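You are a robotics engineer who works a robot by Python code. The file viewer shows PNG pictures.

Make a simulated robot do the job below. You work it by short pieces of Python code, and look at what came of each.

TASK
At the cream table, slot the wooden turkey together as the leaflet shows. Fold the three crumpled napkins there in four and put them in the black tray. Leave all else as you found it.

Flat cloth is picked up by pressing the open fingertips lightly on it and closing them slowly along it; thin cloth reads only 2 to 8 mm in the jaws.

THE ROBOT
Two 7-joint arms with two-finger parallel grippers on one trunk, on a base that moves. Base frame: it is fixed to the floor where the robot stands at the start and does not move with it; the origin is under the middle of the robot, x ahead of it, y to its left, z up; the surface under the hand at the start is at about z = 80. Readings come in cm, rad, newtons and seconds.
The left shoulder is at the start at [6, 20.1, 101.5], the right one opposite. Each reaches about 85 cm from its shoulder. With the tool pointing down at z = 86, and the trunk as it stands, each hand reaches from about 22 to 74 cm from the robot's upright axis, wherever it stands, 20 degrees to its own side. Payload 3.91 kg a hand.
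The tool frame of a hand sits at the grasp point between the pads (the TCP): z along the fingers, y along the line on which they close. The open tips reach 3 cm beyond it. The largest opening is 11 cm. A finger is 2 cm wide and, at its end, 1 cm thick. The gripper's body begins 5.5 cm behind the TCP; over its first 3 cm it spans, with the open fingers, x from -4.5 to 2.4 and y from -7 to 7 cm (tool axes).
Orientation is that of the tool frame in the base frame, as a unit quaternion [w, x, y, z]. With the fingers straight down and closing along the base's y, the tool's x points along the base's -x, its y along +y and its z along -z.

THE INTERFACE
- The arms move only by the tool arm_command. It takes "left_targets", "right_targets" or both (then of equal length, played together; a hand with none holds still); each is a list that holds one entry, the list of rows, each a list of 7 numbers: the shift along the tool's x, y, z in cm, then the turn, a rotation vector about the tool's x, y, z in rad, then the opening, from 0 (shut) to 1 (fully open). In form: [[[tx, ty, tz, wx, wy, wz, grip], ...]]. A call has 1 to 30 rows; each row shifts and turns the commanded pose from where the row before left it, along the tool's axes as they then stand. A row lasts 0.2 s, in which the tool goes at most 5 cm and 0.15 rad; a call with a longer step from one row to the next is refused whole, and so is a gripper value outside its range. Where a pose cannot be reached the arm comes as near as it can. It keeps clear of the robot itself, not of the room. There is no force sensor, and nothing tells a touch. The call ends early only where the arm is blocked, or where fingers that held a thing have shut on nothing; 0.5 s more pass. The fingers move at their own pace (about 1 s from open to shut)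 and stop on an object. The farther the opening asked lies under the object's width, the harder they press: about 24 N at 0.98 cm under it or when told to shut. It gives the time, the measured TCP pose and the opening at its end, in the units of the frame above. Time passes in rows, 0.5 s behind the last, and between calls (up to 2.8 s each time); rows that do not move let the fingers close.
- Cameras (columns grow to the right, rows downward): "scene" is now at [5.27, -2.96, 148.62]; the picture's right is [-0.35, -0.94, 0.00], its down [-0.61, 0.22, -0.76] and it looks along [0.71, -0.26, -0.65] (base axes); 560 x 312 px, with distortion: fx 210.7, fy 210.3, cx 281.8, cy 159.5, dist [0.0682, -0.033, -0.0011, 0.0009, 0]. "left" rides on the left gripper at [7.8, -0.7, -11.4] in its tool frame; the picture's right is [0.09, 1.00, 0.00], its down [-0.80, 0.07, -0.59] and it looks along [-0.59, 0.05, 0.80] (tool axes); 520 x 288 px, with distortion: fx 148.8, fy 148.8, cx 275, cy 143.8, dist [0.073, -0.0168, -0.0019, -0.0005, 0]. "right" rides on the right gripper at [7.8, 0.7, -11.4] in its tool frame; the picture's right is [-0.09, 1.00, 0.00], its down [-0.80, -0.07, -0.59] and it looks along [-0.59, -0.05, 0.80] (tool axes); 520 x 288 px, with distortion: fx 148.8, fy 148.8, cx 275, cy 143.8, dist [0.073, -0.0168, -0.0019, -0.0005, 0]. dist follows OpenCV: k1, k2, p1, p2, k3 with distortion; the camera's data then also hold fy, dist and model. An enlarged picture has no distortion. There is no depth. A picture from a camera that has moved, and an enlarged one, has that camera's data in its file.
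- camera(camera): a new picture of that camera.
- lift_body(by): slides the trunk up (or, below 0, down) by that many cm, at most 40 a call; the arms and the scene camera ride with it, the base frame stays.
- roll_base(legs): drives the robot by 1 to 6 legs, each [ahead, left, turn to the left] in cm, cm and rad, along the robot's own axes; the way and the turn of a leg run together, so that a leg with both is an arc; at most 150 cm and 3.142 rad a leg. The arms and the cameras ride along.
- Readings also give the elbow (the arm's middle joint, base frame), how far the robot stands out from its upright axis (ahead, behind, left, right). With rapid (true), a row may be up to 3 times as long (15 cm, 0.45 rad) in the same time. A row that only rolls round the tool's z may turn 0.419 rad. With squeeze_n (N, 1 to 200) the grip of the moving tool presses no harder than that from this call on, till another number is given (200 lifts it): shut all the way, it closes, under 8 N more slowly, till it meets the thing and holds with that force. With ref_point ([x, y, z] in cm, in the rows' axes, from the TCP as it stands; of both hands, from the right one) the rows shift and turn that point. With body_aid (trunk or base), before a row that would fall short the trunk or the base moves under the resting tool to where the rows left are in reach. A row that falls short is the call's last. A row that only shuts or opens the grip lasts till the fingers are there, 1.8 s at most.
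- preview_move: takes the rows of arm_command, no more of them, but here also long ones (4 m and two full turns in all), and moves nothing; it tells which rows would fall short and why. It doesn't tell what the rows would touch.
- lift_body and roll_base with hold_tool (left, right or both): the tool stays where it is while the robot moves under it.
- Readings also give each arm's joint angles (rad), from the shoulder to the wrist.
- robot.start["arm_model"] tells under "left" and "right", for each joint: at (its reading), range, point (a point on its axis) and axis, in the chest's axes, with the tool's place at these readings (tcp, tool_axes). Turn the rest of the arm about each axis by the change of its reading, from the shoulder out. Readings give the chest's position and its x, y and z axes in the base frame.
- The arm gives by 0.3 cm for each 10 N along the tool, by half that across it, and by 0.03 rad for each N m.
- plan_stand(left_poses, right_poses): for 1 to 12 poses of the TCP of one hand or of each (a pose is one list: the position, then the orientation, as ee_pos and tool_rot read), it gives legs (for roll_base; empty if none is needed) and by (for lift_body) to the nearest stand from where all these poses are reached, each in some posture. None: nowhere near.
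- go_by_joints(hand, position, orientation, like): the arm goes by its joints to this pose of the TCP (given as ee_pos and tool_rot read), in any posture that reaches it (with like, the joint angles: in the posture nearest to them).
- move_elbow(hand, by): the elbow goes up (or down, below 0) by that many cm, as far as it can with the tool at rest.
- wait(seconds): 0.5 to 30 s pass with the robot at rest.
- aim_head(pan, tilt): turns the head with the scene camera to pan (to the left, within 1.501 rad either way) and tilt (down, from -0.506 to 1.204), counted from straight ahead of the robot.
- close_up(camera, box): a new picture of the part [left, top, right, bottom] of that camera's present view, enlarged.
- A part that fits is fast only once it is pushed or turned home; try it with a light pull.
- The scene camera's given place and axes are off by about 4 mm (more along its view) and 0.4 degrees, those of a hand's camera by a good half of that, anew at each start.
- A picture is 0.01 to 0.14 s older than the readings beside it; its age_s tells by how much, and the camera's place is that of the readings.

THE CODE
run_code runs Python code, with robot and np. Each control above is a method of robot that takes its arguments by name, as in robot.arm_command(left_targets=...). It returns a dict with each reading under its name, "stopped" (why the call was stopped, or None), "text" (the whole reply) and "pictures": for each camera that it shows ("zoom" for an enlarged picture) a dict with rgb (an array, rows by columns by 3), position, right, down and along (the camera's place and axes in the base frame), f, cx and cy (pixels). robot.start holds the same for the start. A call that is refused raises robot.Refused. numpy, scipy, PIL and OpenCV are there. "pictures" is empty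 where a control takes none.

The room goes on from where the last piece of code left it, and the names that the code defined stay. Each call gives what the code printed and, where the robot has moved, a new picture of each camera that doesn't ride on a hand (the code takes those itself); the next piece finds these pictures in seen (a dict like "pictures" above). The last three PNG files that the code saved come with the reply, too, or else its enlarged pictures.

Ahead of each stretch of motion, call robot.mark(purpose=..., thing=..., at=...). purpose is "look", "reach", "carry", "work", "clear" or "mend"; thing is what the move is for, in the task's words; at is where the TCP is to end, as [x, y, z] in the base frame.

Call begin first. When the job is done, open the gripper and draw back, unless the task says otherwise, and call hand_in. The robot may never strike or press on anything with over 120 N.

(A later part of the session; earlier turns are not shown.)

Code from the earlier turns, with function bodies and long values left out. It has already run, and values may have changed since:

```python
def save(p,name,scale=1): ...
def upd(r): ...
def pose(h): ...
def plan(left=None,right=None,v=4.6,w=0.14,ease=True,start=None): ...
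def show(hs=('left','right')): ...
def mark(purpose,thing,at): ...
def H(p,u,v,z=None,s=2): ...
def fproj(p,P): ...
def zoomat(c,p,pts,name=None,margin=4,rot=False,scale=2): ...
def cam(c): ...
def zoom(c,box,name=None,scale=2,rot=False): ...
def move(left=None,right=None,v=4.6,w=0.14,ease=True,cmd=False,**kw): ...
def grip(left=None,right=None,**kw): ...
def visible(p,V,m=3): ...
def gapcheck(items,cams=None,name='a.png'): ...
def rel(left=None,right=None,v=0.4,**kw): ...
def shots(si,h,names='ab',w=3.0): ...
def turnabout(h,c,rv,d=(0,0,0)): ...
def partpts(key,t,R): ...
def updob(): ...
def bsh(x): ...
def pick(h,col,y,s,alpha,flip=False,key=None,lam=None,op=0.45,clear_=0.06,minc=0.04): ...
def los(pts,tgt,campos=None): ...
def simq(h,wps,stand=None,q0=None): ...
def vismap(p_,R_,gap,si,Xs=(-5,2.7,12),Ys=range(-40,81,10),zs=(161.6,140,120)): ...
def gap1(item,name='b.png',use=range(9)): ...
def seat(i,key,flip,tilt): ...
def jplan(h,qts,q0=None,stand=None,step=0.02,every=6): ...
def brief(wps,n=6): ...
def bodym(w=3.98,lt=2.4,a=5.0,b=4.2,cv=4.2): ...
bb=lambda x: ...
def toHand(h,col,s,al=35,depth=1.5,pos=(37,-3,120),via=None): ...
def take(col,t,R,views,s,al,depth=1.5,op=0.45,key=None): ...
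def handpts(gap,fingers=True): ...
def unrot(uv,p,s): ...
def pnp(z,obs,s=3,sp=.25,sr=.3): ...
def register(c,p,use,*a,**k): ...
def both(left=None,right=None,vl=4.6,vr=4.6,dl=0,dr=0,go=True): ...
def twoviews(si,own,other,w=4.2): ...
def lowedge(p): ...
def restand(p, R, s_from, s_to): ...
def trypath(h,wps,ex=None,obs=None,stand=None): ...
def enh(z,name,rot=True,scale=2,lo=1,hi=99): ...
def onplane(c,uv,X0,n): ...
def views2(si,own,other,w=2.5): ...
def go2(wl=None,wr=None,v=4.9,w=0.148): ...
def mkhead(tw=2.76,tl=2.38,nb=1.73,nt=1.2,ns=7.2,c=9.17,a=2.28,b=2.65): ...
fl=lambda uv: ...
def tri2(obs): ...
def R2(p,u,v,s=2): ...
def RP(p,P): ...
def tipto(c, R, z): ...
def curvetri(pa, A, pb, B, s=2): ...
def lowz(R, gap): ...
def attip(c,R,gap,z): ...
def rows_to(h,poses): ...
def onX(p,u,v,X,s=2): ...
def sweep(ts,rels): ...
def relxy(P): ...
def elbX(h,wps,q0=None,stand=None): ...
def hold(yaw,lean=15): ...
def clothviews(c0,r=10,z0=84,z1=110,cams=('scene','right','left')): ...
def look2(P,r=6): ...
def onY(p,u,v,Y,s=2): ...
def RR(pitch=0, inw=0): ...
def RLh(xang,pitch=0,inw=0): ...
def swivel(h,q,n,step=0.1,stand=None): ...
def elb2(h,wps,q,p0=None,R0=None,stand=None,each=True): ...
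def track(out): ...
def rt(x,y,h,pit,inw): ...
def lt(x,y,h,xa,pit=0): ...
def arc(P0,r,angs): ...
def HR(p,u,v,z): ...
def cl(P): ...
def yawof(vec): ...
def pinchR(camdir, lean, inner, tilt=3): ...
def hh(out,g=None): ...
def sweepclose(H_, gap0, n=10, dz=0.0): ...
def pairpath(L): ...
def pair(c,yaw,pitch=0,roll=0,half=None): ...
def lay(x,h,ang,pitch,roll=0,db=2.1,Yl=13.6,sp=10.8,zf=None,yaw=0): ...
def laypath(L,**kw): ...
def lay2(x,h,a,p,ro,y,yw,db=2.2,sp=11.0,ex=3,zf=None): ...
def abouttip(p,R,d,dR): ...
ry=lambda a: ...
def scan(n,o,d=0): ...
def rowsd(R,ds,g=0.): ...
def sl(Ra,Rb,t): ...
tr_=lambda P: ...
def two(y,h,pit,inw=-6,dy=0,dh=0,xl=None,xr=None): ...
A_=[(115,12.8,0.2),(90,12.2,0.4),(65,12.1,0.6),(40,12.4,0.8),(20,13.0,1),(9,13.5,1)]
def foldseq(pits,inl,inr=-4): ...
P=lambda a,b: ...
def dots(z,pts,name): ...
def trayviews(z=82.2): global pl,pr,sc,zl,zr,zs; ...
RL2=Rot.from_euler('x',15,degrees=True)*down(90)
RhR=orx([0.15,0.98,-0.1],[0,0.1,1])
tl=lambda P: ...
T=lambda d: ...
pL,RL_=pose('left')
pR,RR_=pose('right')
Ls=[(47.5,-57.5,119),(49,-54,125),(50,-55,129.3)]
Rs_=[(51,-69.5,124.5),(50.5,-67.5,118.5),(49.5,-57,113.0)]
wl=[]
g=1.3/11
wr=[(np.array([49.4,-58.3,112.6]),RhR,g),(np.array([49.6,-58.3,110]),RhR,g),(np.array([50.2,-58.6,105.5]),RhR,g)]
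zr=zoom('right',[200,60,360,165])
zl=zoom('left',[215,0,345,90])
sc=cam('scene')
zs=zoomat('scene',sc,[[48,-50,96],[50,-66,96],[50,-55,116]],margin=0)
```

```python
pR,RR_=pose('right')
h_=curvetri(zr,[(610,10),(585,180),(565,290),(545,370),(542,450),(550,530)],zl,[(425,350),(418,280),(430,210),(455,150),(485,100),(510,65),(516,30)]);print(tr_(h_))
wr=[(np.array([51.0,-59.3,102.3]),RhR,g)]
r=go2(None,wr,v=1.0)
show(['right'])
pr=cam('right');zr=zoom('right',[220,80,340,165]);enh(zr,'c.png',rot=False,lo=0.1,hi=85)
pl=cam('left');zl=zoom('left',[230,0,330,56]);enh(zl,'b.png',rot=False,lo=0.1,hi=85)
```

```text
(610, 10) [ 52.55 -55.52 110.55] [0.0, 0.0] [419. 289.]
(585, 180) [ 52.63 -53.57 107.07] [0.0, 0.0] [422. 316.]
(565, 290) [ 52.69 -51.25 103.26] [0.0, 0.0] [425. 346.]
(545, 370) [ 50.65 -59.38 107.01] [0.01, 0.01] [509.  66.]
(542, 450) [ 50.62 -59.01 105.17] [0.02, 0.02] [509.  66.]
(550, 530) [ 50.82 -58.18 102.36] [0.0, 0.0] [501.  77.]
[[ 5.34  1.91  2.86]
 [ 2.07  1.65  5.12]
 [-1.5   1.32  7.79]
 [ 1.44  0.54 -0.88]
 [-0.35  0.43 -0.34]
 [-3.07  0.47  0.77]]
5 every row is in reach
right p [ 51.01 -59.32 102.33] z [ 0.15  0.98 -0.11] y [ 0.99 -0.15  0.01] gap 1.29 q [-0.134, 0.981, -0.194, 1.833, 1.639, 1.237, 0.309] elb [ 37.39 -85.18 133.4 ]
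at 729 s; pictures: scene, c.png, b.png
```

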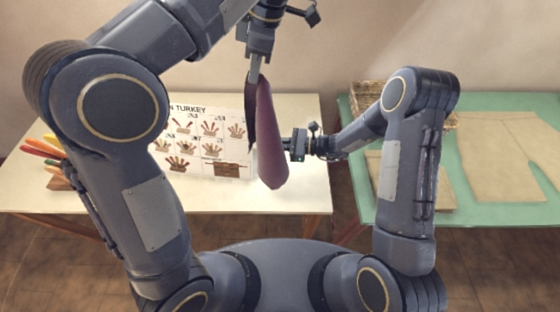

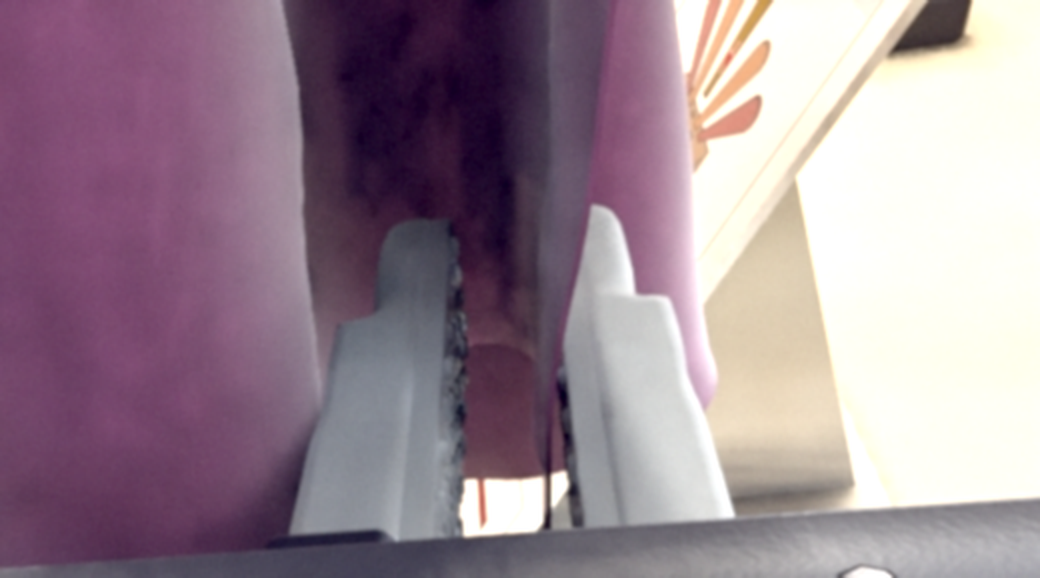

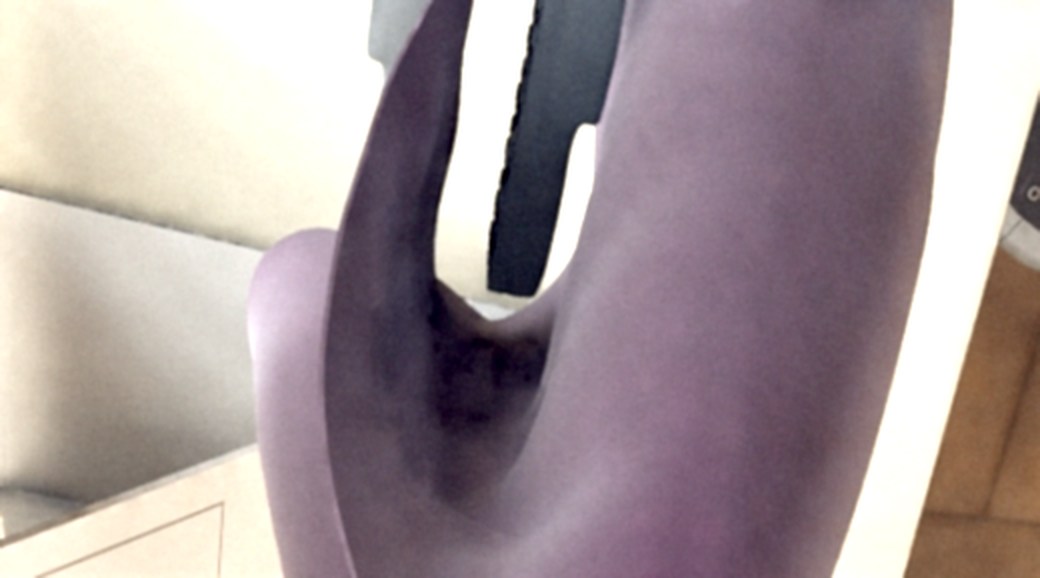

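```python
import inspect
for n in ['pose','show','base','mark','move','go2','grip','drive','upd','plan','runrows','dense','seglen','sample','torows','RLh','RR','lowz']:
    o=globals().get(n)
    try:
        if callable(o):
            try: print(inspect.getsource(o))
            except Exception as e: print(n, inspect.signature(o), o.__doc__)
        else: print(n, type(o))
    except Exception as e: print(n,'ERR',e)
print(A_)
show()
```

```text
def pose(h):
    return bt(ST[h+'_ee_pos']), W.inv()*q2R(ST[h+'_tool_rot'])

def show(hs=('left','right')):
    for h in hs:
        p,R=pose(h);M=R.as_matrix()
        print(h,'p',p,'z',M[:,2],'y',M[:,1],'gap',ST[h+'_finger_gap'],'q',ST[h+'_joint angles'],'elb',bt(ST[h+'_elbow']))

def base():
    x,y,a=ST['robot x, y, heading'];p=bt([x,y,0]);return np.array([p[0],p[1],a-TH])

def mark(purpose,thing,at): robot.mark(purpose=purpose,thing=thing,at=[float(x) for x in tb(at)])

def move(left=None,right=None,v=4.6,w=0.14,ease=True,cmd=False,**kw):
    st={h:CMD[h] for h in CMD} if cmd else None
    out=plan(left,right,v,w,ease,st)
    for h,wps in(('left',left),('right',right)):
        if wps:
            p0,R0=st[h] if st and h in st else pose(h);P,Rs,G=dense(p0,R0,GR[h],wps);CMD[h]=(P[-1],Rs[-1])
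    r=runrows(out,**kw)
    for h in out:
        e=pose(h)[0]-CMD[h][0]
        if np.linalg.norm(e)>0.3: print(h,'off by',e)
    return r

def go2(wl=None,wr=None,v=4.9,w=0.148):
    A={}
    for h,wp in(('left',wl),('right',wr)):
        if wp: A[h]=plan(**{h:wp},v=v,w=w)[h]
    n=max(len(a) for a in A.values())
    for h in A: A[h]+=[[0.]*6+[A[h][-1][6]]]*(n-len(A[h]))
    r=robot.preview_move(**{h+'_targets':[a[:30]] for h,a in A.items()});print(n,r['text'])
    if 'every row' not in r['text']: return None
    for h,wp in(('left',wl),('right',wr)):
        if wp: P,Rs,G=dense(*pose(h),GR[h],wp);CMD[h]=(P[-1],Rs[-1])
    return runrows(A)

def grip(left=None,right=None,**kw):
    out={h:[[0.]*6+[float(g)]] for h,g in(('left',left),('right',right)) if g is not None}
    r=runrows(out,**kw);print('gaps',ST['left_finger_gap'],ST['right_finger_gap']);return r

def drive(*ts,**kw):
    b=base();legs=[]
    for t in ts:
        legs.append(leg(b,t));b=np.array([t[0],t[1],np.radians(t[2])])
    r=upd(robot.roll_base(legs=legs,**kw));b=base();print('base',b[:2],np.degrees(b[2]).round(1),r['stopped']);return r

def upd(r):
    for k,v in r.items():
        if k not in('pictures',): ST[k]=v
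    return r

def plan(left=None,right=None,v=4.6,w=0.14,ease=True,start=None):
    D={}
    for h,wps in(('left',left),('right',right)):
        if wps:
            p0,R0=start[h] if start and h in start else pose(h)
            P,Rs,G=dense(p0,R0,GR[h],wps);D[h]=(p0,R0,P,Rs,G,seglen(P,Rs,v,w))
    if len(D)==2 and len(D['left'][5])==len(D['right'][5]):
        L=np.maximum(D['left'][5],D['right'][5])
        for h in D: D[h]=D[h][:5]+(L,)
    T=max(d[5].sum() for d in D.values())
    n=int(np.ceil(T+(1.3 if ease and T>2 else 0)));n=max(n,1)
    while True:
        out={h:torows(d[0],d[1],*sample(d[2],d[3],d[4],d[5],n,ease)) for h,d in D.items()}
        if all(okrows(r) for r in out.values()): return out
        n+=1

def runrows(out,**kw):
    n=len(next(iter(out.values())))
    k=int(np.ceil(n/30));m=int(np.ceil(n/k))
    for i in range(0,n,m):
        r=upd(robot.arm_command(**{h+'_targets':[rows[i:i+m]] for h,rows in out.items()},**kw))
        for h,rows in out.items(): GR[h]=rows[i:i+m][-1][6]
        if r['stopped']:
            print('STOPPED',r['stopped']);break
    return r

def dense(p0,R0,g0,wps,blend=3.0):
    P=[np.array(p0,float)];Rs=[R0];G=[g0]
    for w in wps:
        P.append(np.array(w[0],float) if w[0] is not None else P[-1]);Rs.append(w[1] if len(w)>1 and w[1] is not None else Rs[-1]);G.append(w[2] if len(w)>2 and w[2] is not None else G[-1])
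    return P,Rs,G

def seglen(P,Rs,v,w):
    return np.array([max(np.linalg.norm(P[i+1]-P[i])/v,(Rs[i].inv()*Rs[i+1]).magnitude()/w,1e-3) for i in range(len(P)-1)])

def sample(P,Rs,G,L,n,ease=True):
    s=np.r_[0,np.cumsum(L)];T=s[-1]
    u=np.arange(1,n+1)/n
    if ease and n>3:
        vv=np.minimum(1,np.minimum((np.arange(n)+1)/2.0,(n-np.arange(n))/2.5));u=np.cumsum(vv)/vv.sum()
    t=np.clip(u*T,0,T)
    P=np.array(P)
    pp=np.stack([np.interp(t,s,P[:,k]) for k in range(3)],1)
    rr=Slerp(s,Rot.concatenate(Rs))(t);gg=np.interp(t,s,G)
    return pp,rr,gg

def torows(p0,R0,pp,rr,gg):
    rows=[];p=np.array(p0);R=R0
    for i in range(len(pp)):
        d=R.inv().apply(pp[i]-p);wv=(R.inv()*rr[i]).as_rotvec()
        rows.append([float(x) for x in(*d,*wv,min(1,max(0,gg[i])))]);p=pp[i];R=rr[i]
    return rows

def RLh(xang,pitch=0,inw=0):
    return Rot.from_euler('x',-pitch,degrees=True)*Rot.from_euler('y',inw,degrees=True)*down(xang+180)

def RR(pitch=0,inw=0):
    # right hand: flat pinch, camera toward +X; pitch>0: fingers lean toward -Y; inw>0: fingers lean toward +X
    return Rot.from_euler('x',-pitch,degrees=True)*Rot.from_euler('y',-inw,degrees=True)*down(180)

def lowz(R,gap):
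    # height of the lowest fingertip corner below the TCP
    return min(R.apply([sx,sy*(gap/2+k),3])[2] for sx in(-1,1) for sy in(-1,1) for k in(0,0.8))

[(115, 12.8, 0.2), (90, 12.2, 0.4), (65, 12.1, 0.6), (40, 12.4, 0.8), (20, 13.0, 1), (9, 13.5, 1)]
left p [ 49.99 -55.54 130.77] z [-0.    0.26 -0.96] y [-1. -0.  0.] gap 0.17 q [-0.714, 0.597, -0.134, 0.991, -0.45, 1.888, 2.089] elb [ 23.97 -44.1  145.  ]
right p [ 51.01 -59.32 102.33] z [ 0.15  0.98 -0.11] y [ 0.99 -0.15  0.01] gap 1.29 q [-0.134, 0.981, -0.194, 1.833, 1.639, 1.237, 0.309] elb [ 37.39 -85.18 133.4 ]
at 729 s; pictures: none, as the robot has not moved
```

```python
sc=cam('scene');save(sc,'a.png',2)
pr=cam('right');save(pr,'b.png',2)
pR,RR_=pose('right')
zs=zoomat('scene',sc,[[50,-66,92],[50,-48,92],[50,-66,112],[50,-48,112]]);enh(zs,'c.png',rot=False)
print(pR,RR_.as_matrix().round(2))
```

```text
[ 51.01 -59.32 102.33] [[ 0.    0.99  0.15]
 [ 0.11 -0.15  0.98]
 [ 0.99  0.01 -0.11]]
at 729 s; pictures: a.png, b.png, c.png
```

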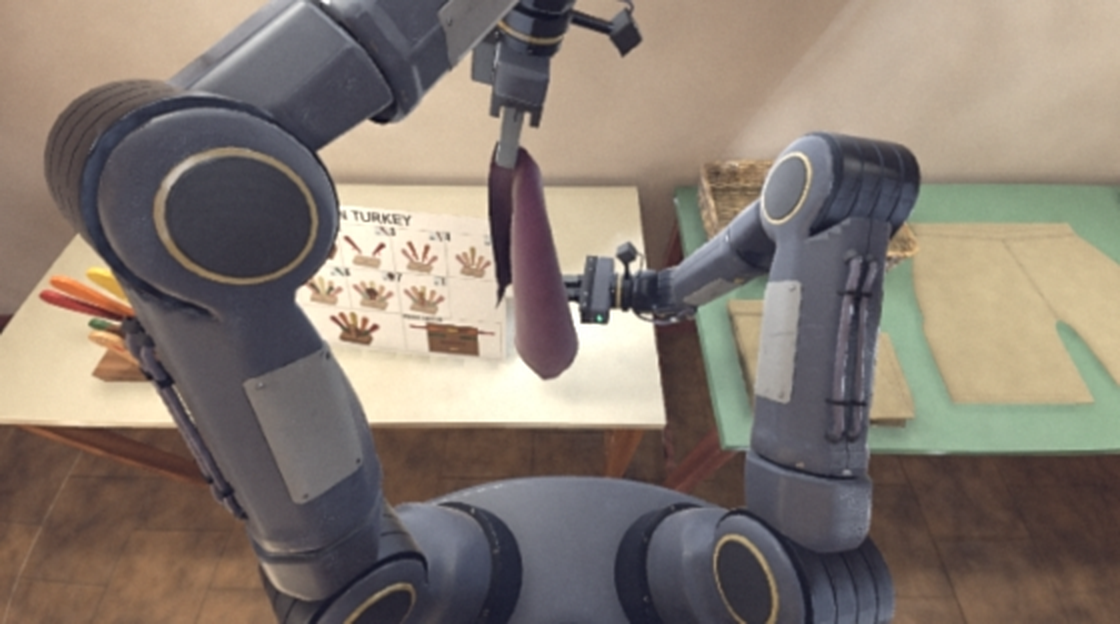

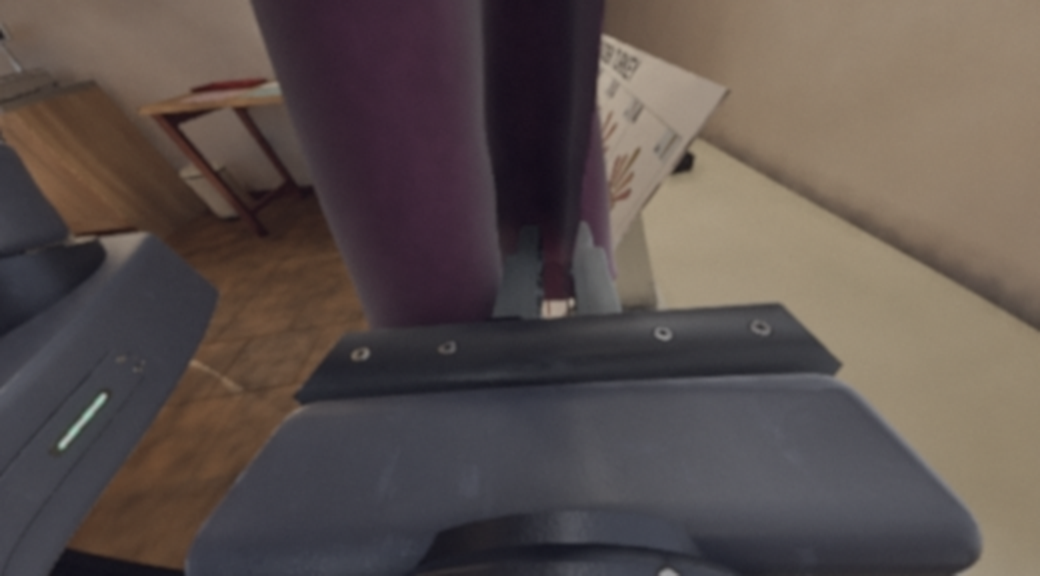

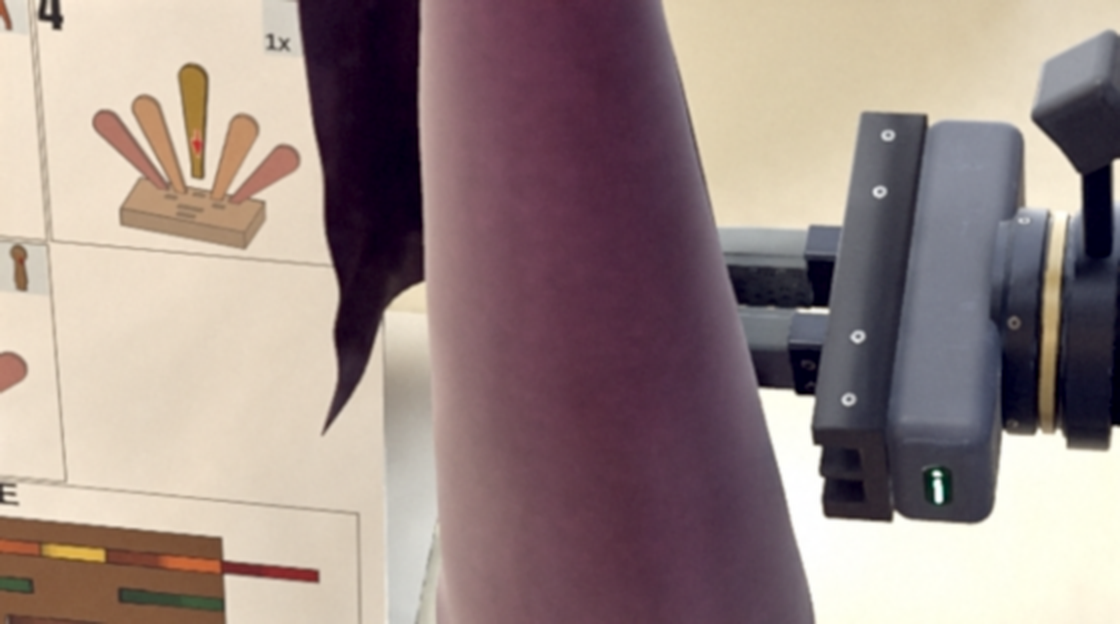

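```python
zr=zoom('right',[230,85,330,170]);enh(zr,'a.png',rot=False,lo=0.5,hi=85)
pl=cam('left');save(pl,'b.png',2)
zl=zoomat('left',pl,[[46,-64,102],[56,-64,102],[46,-52,102],[56,-52,102]]);enh(zl,'c.png',rot=False,hi=80)
print(zr['rgb'].shape, zl['rgb'].shape)
for z_ in(3,2,1,0,-1,-2,-3):
    print(z_,[ (fproj(zr,[pR+RR_.apply([x_,0.64,z_])])[0]*2).round(0) for x_ in(1,-1,-2,-3)])
```

```text
(289, 520, 3) (289, 520, 3)
3 [array([544., 178.]), array([551., 293.]), array([554., 345.]), array([557., 393.])]
2 [array([547., 208.]), array([554., 327.]), array([558., 380.]), array([561., 429.])]
1 [array([551., 241.]), array([558., 364.]), array([561., 418.]), array([564., 469.])]
0 [array([555., 279.]), array([562., 405.]), array([566., 461.]), array([569., 512.])]
-1 [array([560., 322.]), array([567., 452.]), array([570., 509.]), array([573., 561.])]
-2 [array([565., 370.]), array([573., 505.]), array([576., 562.]), array([579., 615.])]
-3 [array([572., 427.]), array([579., 564.]), array([582., 623.]), array([585., 676.])]
at 729 s; pictures: a.png, b.png, c.png
```

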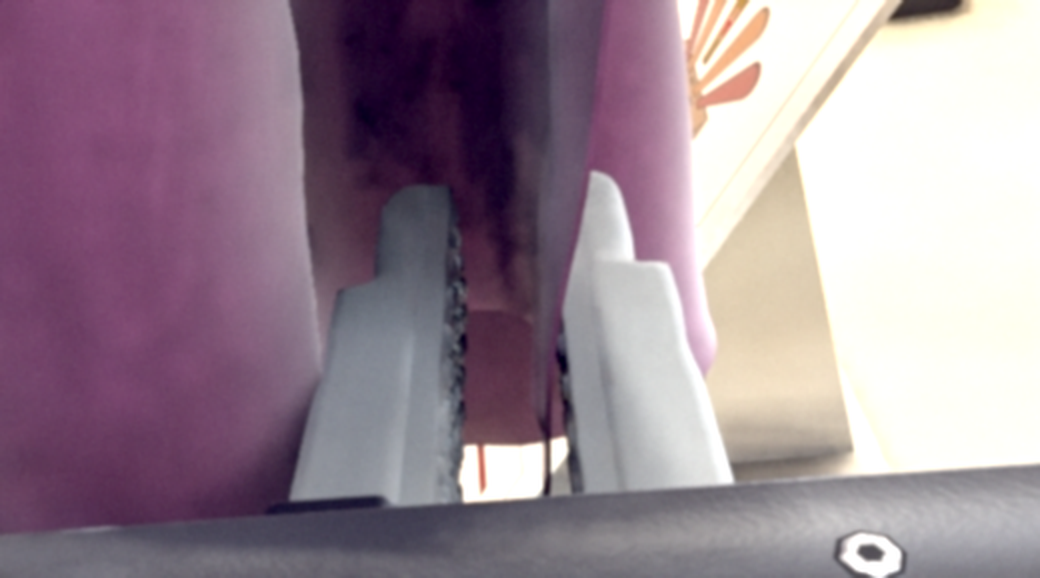

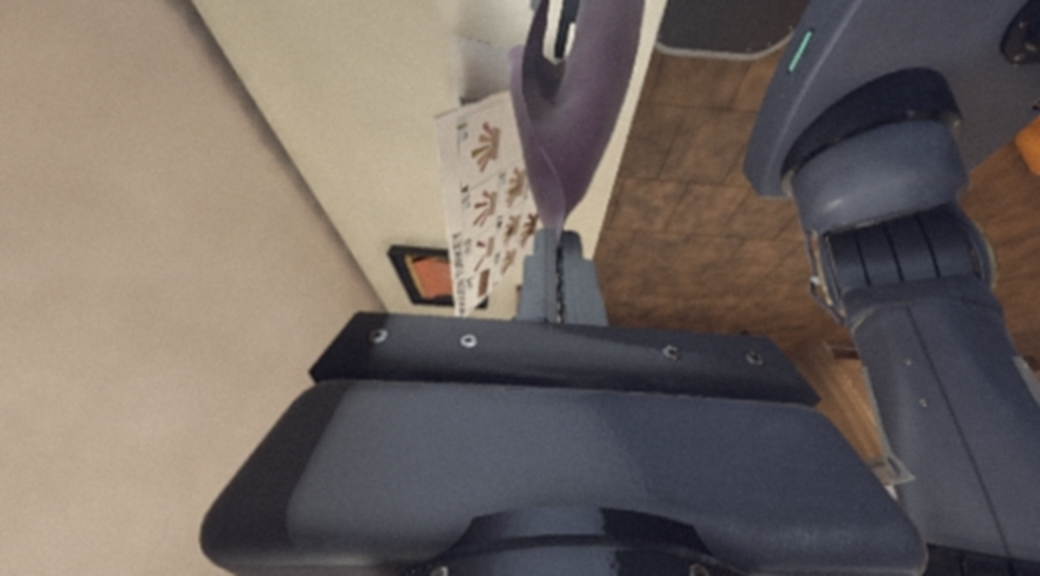

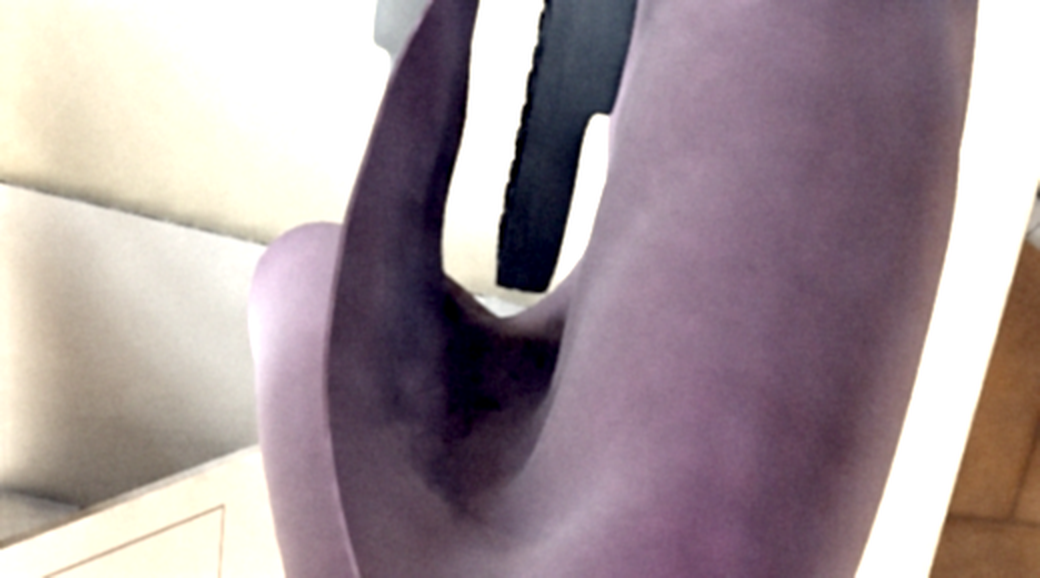

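```python
pR,RR_=pose('right')
t=pR+RR_.apply([0,0.25,-1.8])
mark('reach','purple napkin',t)
move(right=[(pR+RR_.apply([0,0.25,-0.3]),RR_,1.9/11),(t,RR_,1.9/11)],v=0.6)
pR,RR_=pose('right');show(('right',))
pr=cam('right');zr=zoom('right',[230,85,330,170]);enh(zr,'a.png',rot=False,lo=0.5,hi=85)
pl=cam('left');zl=zoomat('left',pl,[[46,-64,102],[56,-64,102],[46,-52,102],[56,-52,102]]);enh(zl,'c.png',rot=False,hi=80)
sc=cam('scene');zs=zoomat('scene',sc,[[50,-66,92],[50,-48,92],[50,-66,112],[50,-48,112]]);enh(zs,'b.png',rot=False)
```

```text
right p [ 50.94 -61.1  102.5 ] z [ 0.15  0.98 -0.11] y [ 0.99 -0.15  0.01] gap 1.89 q [-0.106, 0.962, -0.211, 1.841, 1.6, 1.262, 0.319] elb [ 37.05 -86.19 133.7 ]
at 730 s; pictures: scene, a.png, c.png, b.png
```

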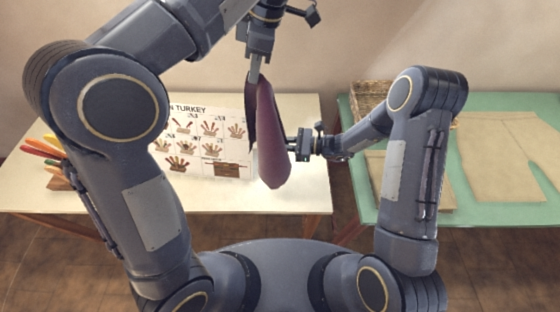

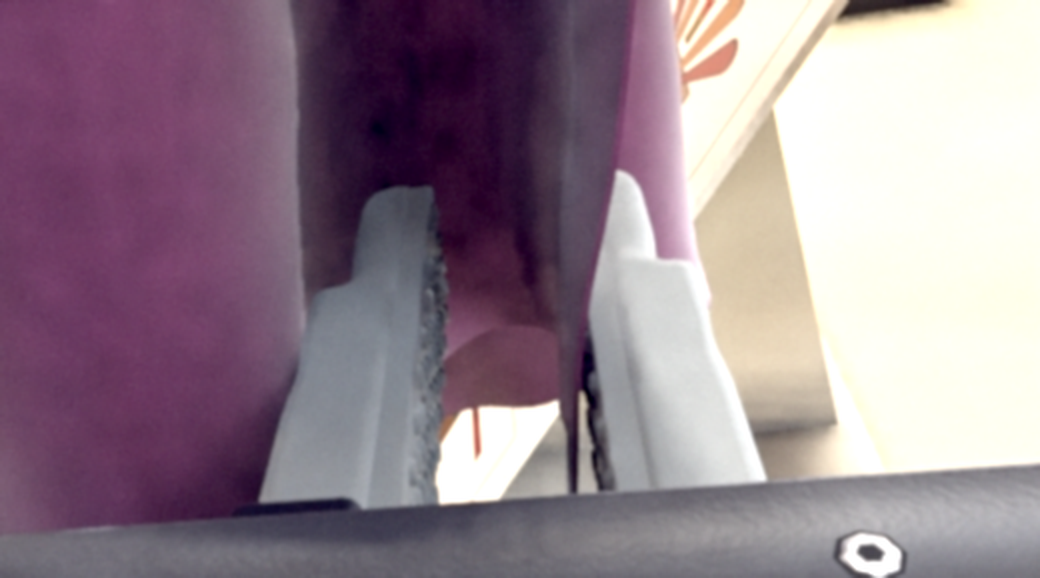

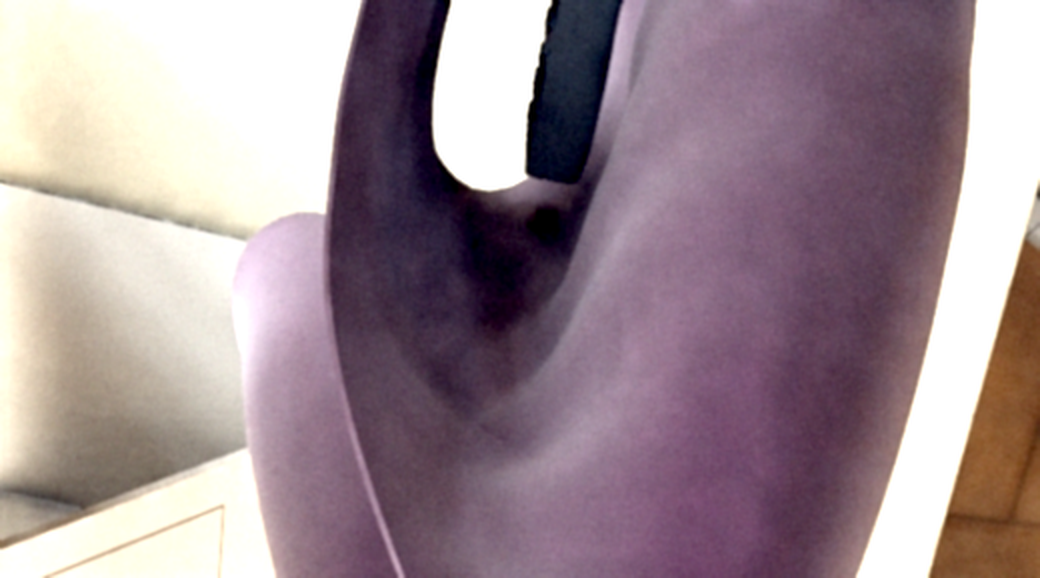

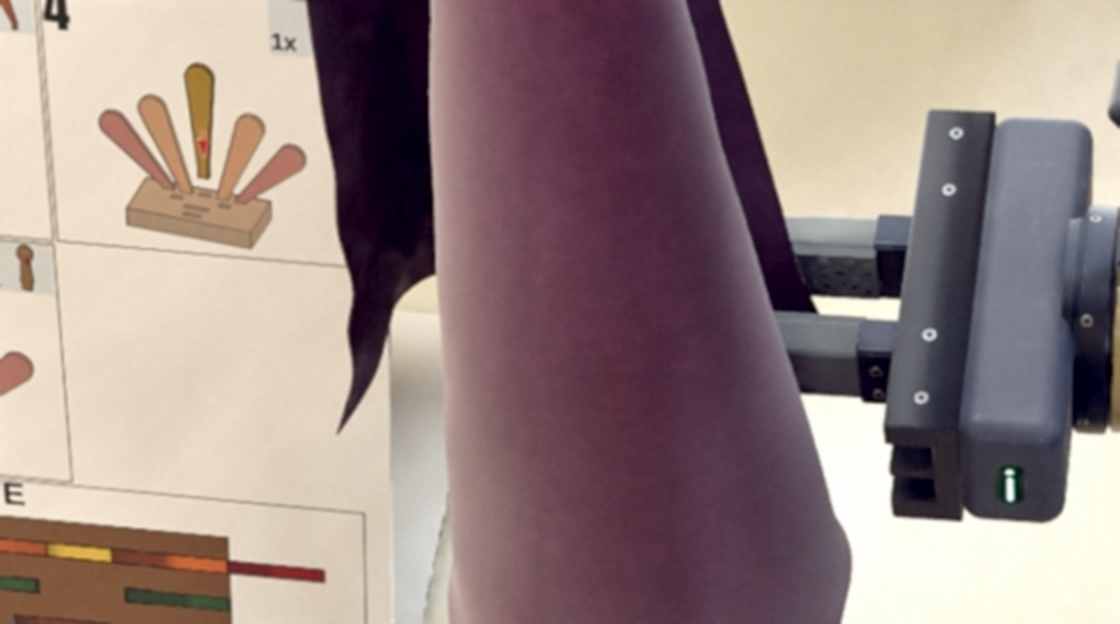

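```python
def ontool(p,u,v,y,s=2,h='right'):
    P0,R0=pose(h);o,r=R2(p,u,v,s);o=R0.inv().apply(o-P0);r=R0.inv().apply(r);return (o+r*(y-o[1])/r[1]).round(2)
for uv in[(720,0),(755,110),(788,215),(803,265),(817,310)]:
    print(uv,ontool(zs,*uv,0.7),ontool(zs,*uv,0.3))
print('finger root', ontool(zs,877,257,0.95),ontool(zs,880,295,0.95))
print('left tool', tr_(pose('left')[0]+pose('left')[1].apply([1,0,3])))
zl2=zoom('left',[245,0,335,45]);enh(zl2,'a.png',rot=False,hi=80)
zs2=zoomat('scene',sc,[[51,-66,100],[51,-58,100],[51,-66,105],[51,-58,105]]);enh(zs2,'b.png',rot=False,hi=70)
```

```text
(720, 0) [11.31  0.7  -0.96] [11.73  0.3  -1.07]
(755, 110) [ 7.23  0.7  -1.43] [ 7.69  0.3  -1.54]
(788, 215) [ 2.91  0.7  -1.93] [ 3.41  0.3  -2.03]
(803, 265) [ 0.67  0.7  -2.16] [ 1.2   0.3  -2.26]
(817, 310) [-1.44  0.7  -2.4 ] [-0.89  0.3  -2.49]
finger root [ 0.91  0.95 -4.26] [-0.87  0.95 -4.24]
left tool [25.54 -1.4   2.51]
at 730 s; pictures: a.png, b.png
```

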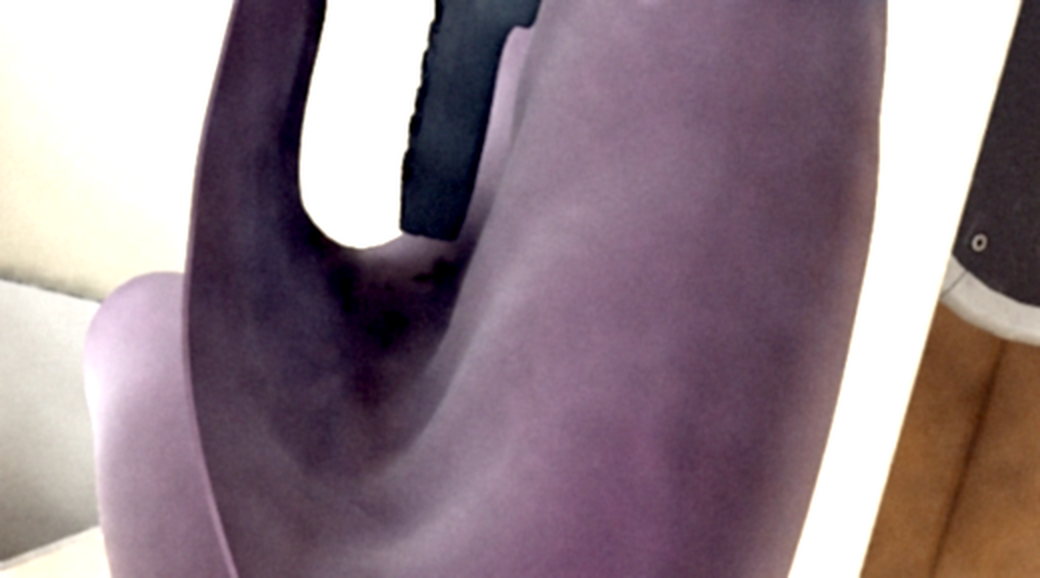

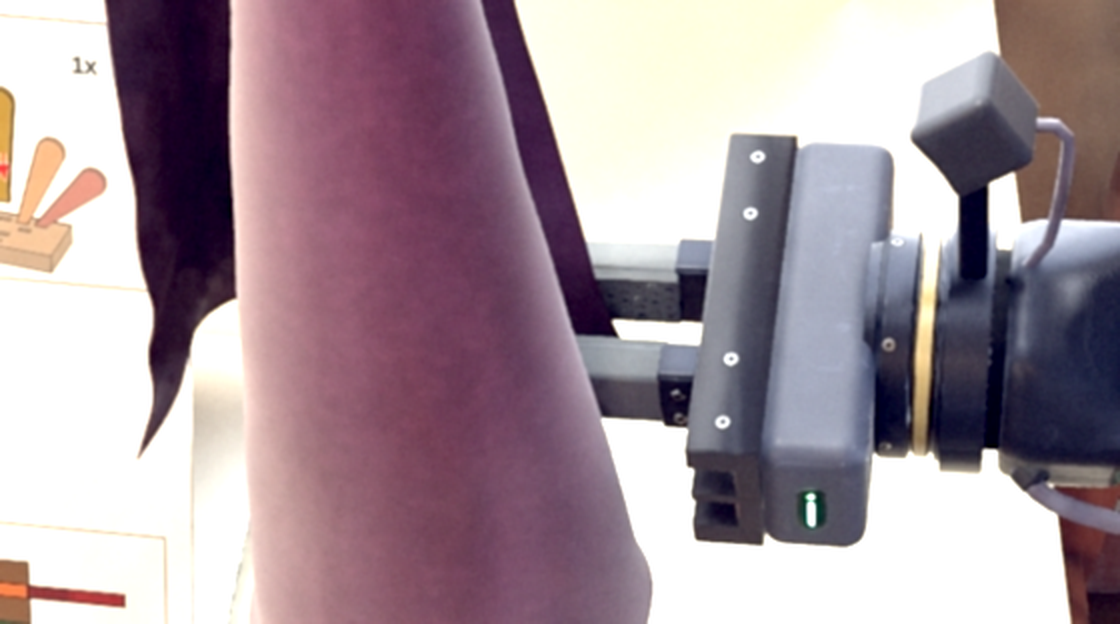

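```python
pR,RR_=pose('right')
t=pR+RR_.apply([0,0.1,-2.3])
mark('reach','purple napkin',t)
move(right=[(t,RR_,1.9/11)],v=0.6)
pR,RR_=pose('right');show(('right',))
pr=cam('right');zr=zoom('right',[230,85,330,170]);enh(zr,'a.png',rot=False,lo=0.5,hi=85)
pl=cam('left');zl=zoom('left',[245,0,335,45]);enh(zl,'c.png',rot=False,hi=80)
sc=cam('scene');zs=zoomat('scene',sc,[[51,-68,100],[51,-60,100],[51,-68,105],[51,-60,105]]);enh(zs,'b.png',rot=False,hi=80)
```

```text
right p [ 50.66 -63.45 102.75] z [ 0.15  0.98 -0.1 ] y [ 0.99 -0.15  0.01] gap 1.89 q [-0.068, 0.934, -0.234, 1.854, 1.552, 1.295, 0.326] elb [ 36.63 -87.55 134.  ]
at 732 s; pictures: scene, a.png, c.png, b.png
```

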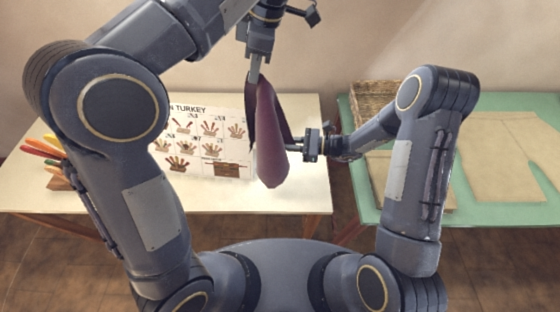

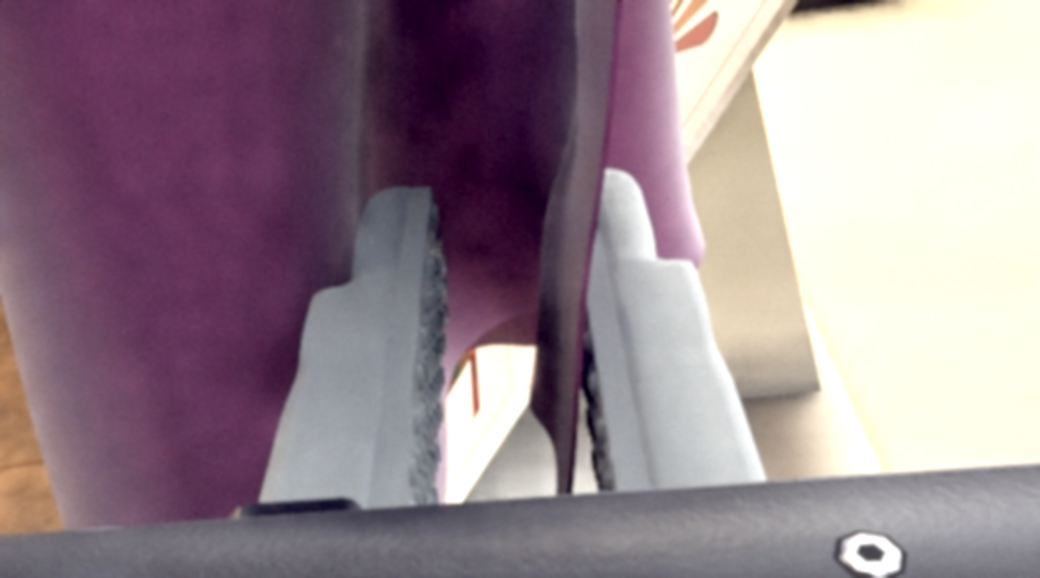

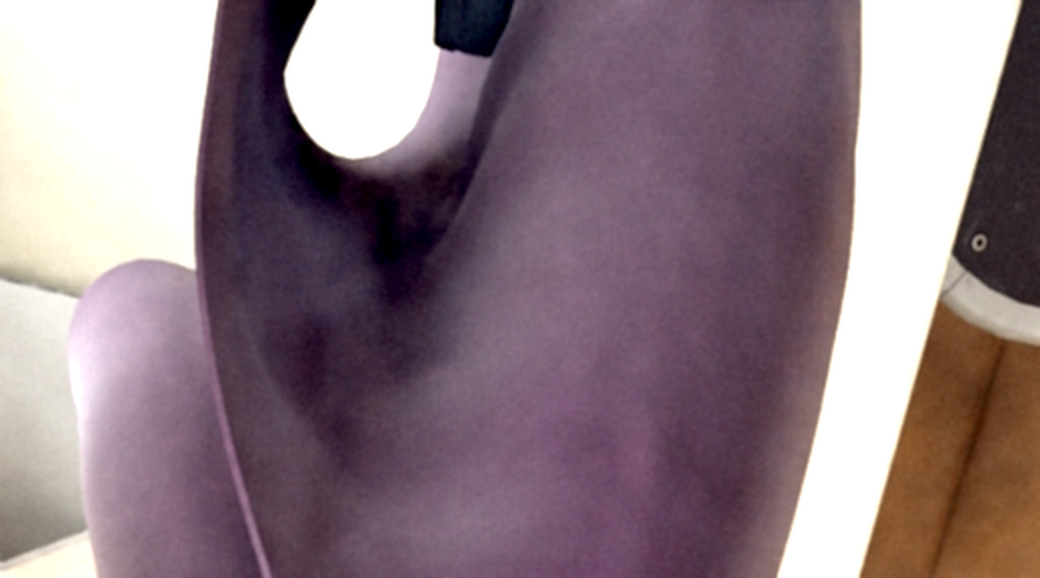

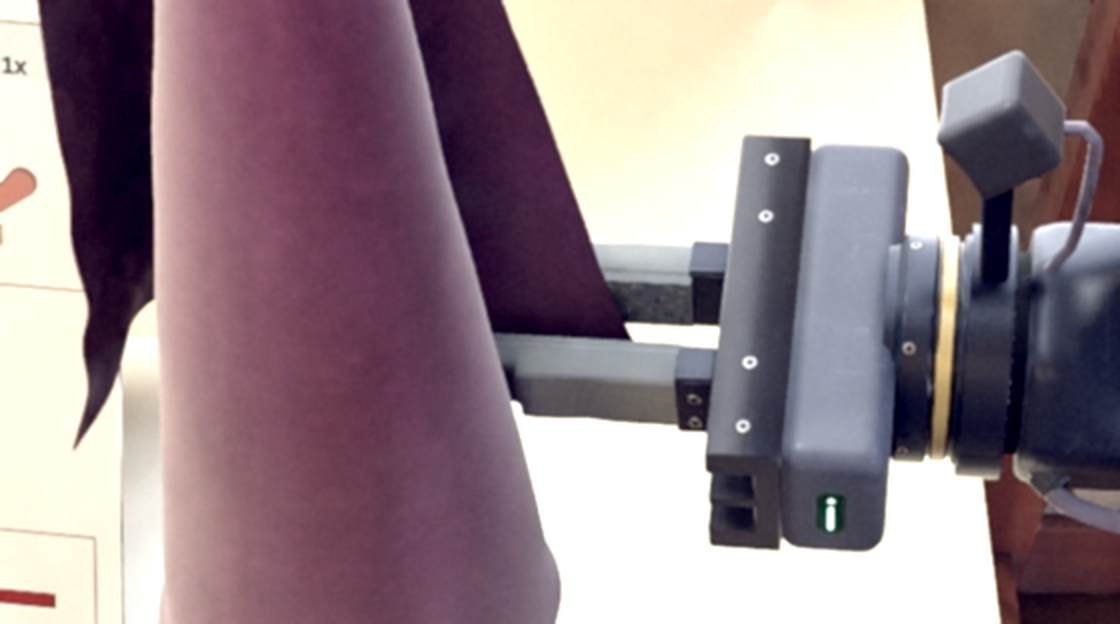

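```python
for uv in[(500,0),(550,130),(592,243),(612,295),(630,338)]:
    print(uv,ontool(zs,*uv,0.7))
pR,RR_=pose('right')
t=pR+RR_.apply([-0.3,0.5,0.4])
mark('reach','purple napkin',t)
move(right=[(t,RR_,2.5/11)],v=0.25)
pR,RR_=pose('right');show(('right',))
pr=cam('right');zr=zoom('right',[230,85,330,170]);enh(zr,'a.png',rot=False,lo=0.5,hi=85)
pl=cam('left');zl=zoom('left',[245,0,335,45]);enh(zl,'c.png',rot=False,hi=80)
sc=cam('scene');zs=zoomat('scene',sc,[[51,-68,100],[51,-60,100],[51,-68,105],[51,-60,105]]);enh(zs,'b.png',rot=False,hi=80)
```

```text
(500, 0) [12.11  0.7   0.14]
(550, 130) [ 7.39  0.7  -0.73]
(592, 243) [ 2.78  0.7  -1.55]
(612, 295) [ 0.48  0.7  -1.97]
(630, 338) [-1.52  0.7  -2.39]
right p [ 51.26 -63.14 102.44] z [ 0.15  0.98 -0.1 ] y [ 0.99 -0.15  0.01] gap 2.38 q [-0.082, 0.955, -0.248, 1.831, 1.569, 1.304, 0.333] elb [ 37.   -86.86 133.7 ]
at 734 s; pictures: scene, a.png, c.png, b.png
```

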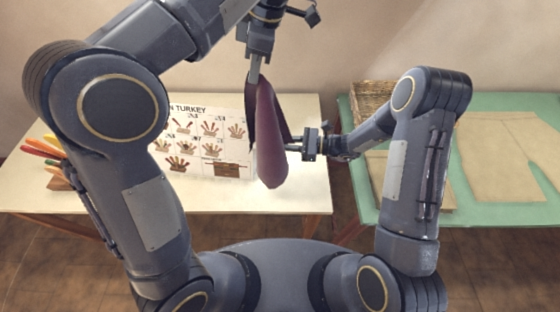

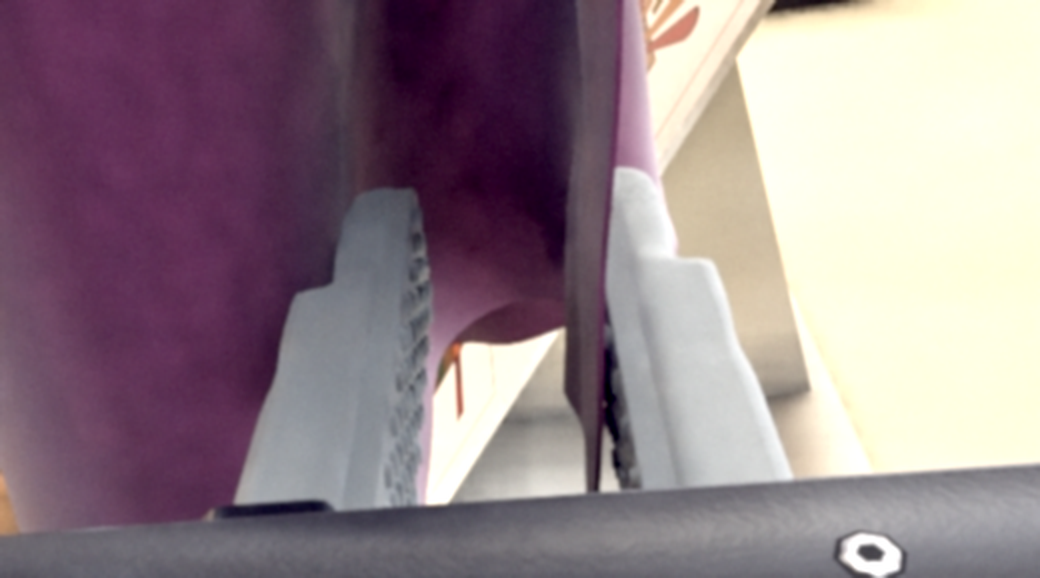

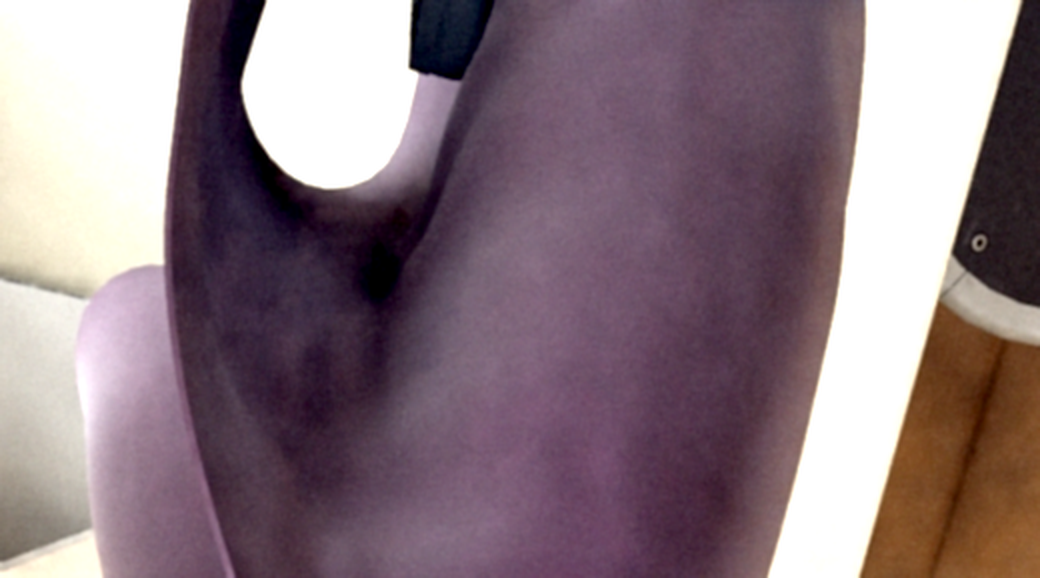

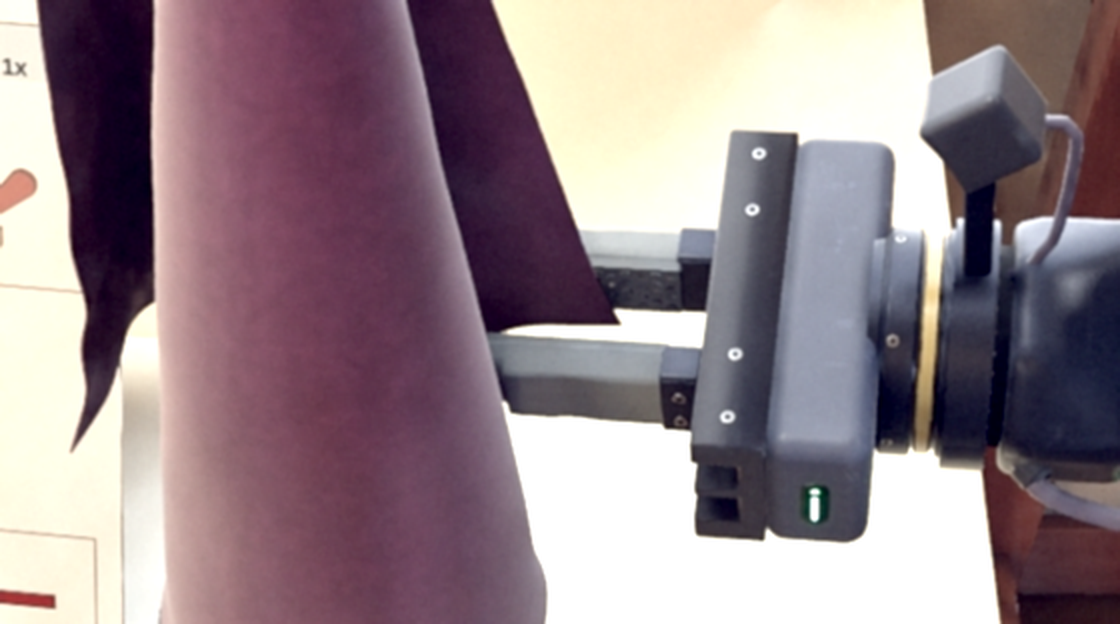

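```python
print(ontool(zs,620,323,0.9),ontool(zs,585,232,1.0))
pR,RR_=pose('right')
t=pR+RR_.apply([-0.1,1.1,1.2])
mark('mend','purple napkin',t)
move(right=[(t,RR_,4.6/11)],v=0.45)
pR,RR_=pose('right');show(('right',))
pr=cam('right');zr=zoom('right',[215,75,345,170]);enh(zr,'a.png',rot=False,lo=0.5,hi=85)
pl=cam('left');zl=zoom('left',[245,0,335,45]);enh(zl,'c.png',rot=False,hi=80)
sc=cam('scene');zs=zoomat('scene',sc,[[52,-67,100],[52,-59,100],[52,-67,105],[52,-59,105]]);enh(zs,'b.png',rot=False,hi=80)
```

```text
[-1.44  0.9  -2.42] [ 2.55  1.   -1.63]
right p [ 52.55 -62.14 102.16] z [ 0.15  0.98 -0.1 ] y [ 0.99 -0.15  0.01] gap 4.41 q [-0.093, 0.984, -0.232, 1.778, 1.581, 1.288, 0.358] elb [ 37.53 -86.31 133.  ]
at 737 s; pictures: scene, a.png, c.png, b.png
```

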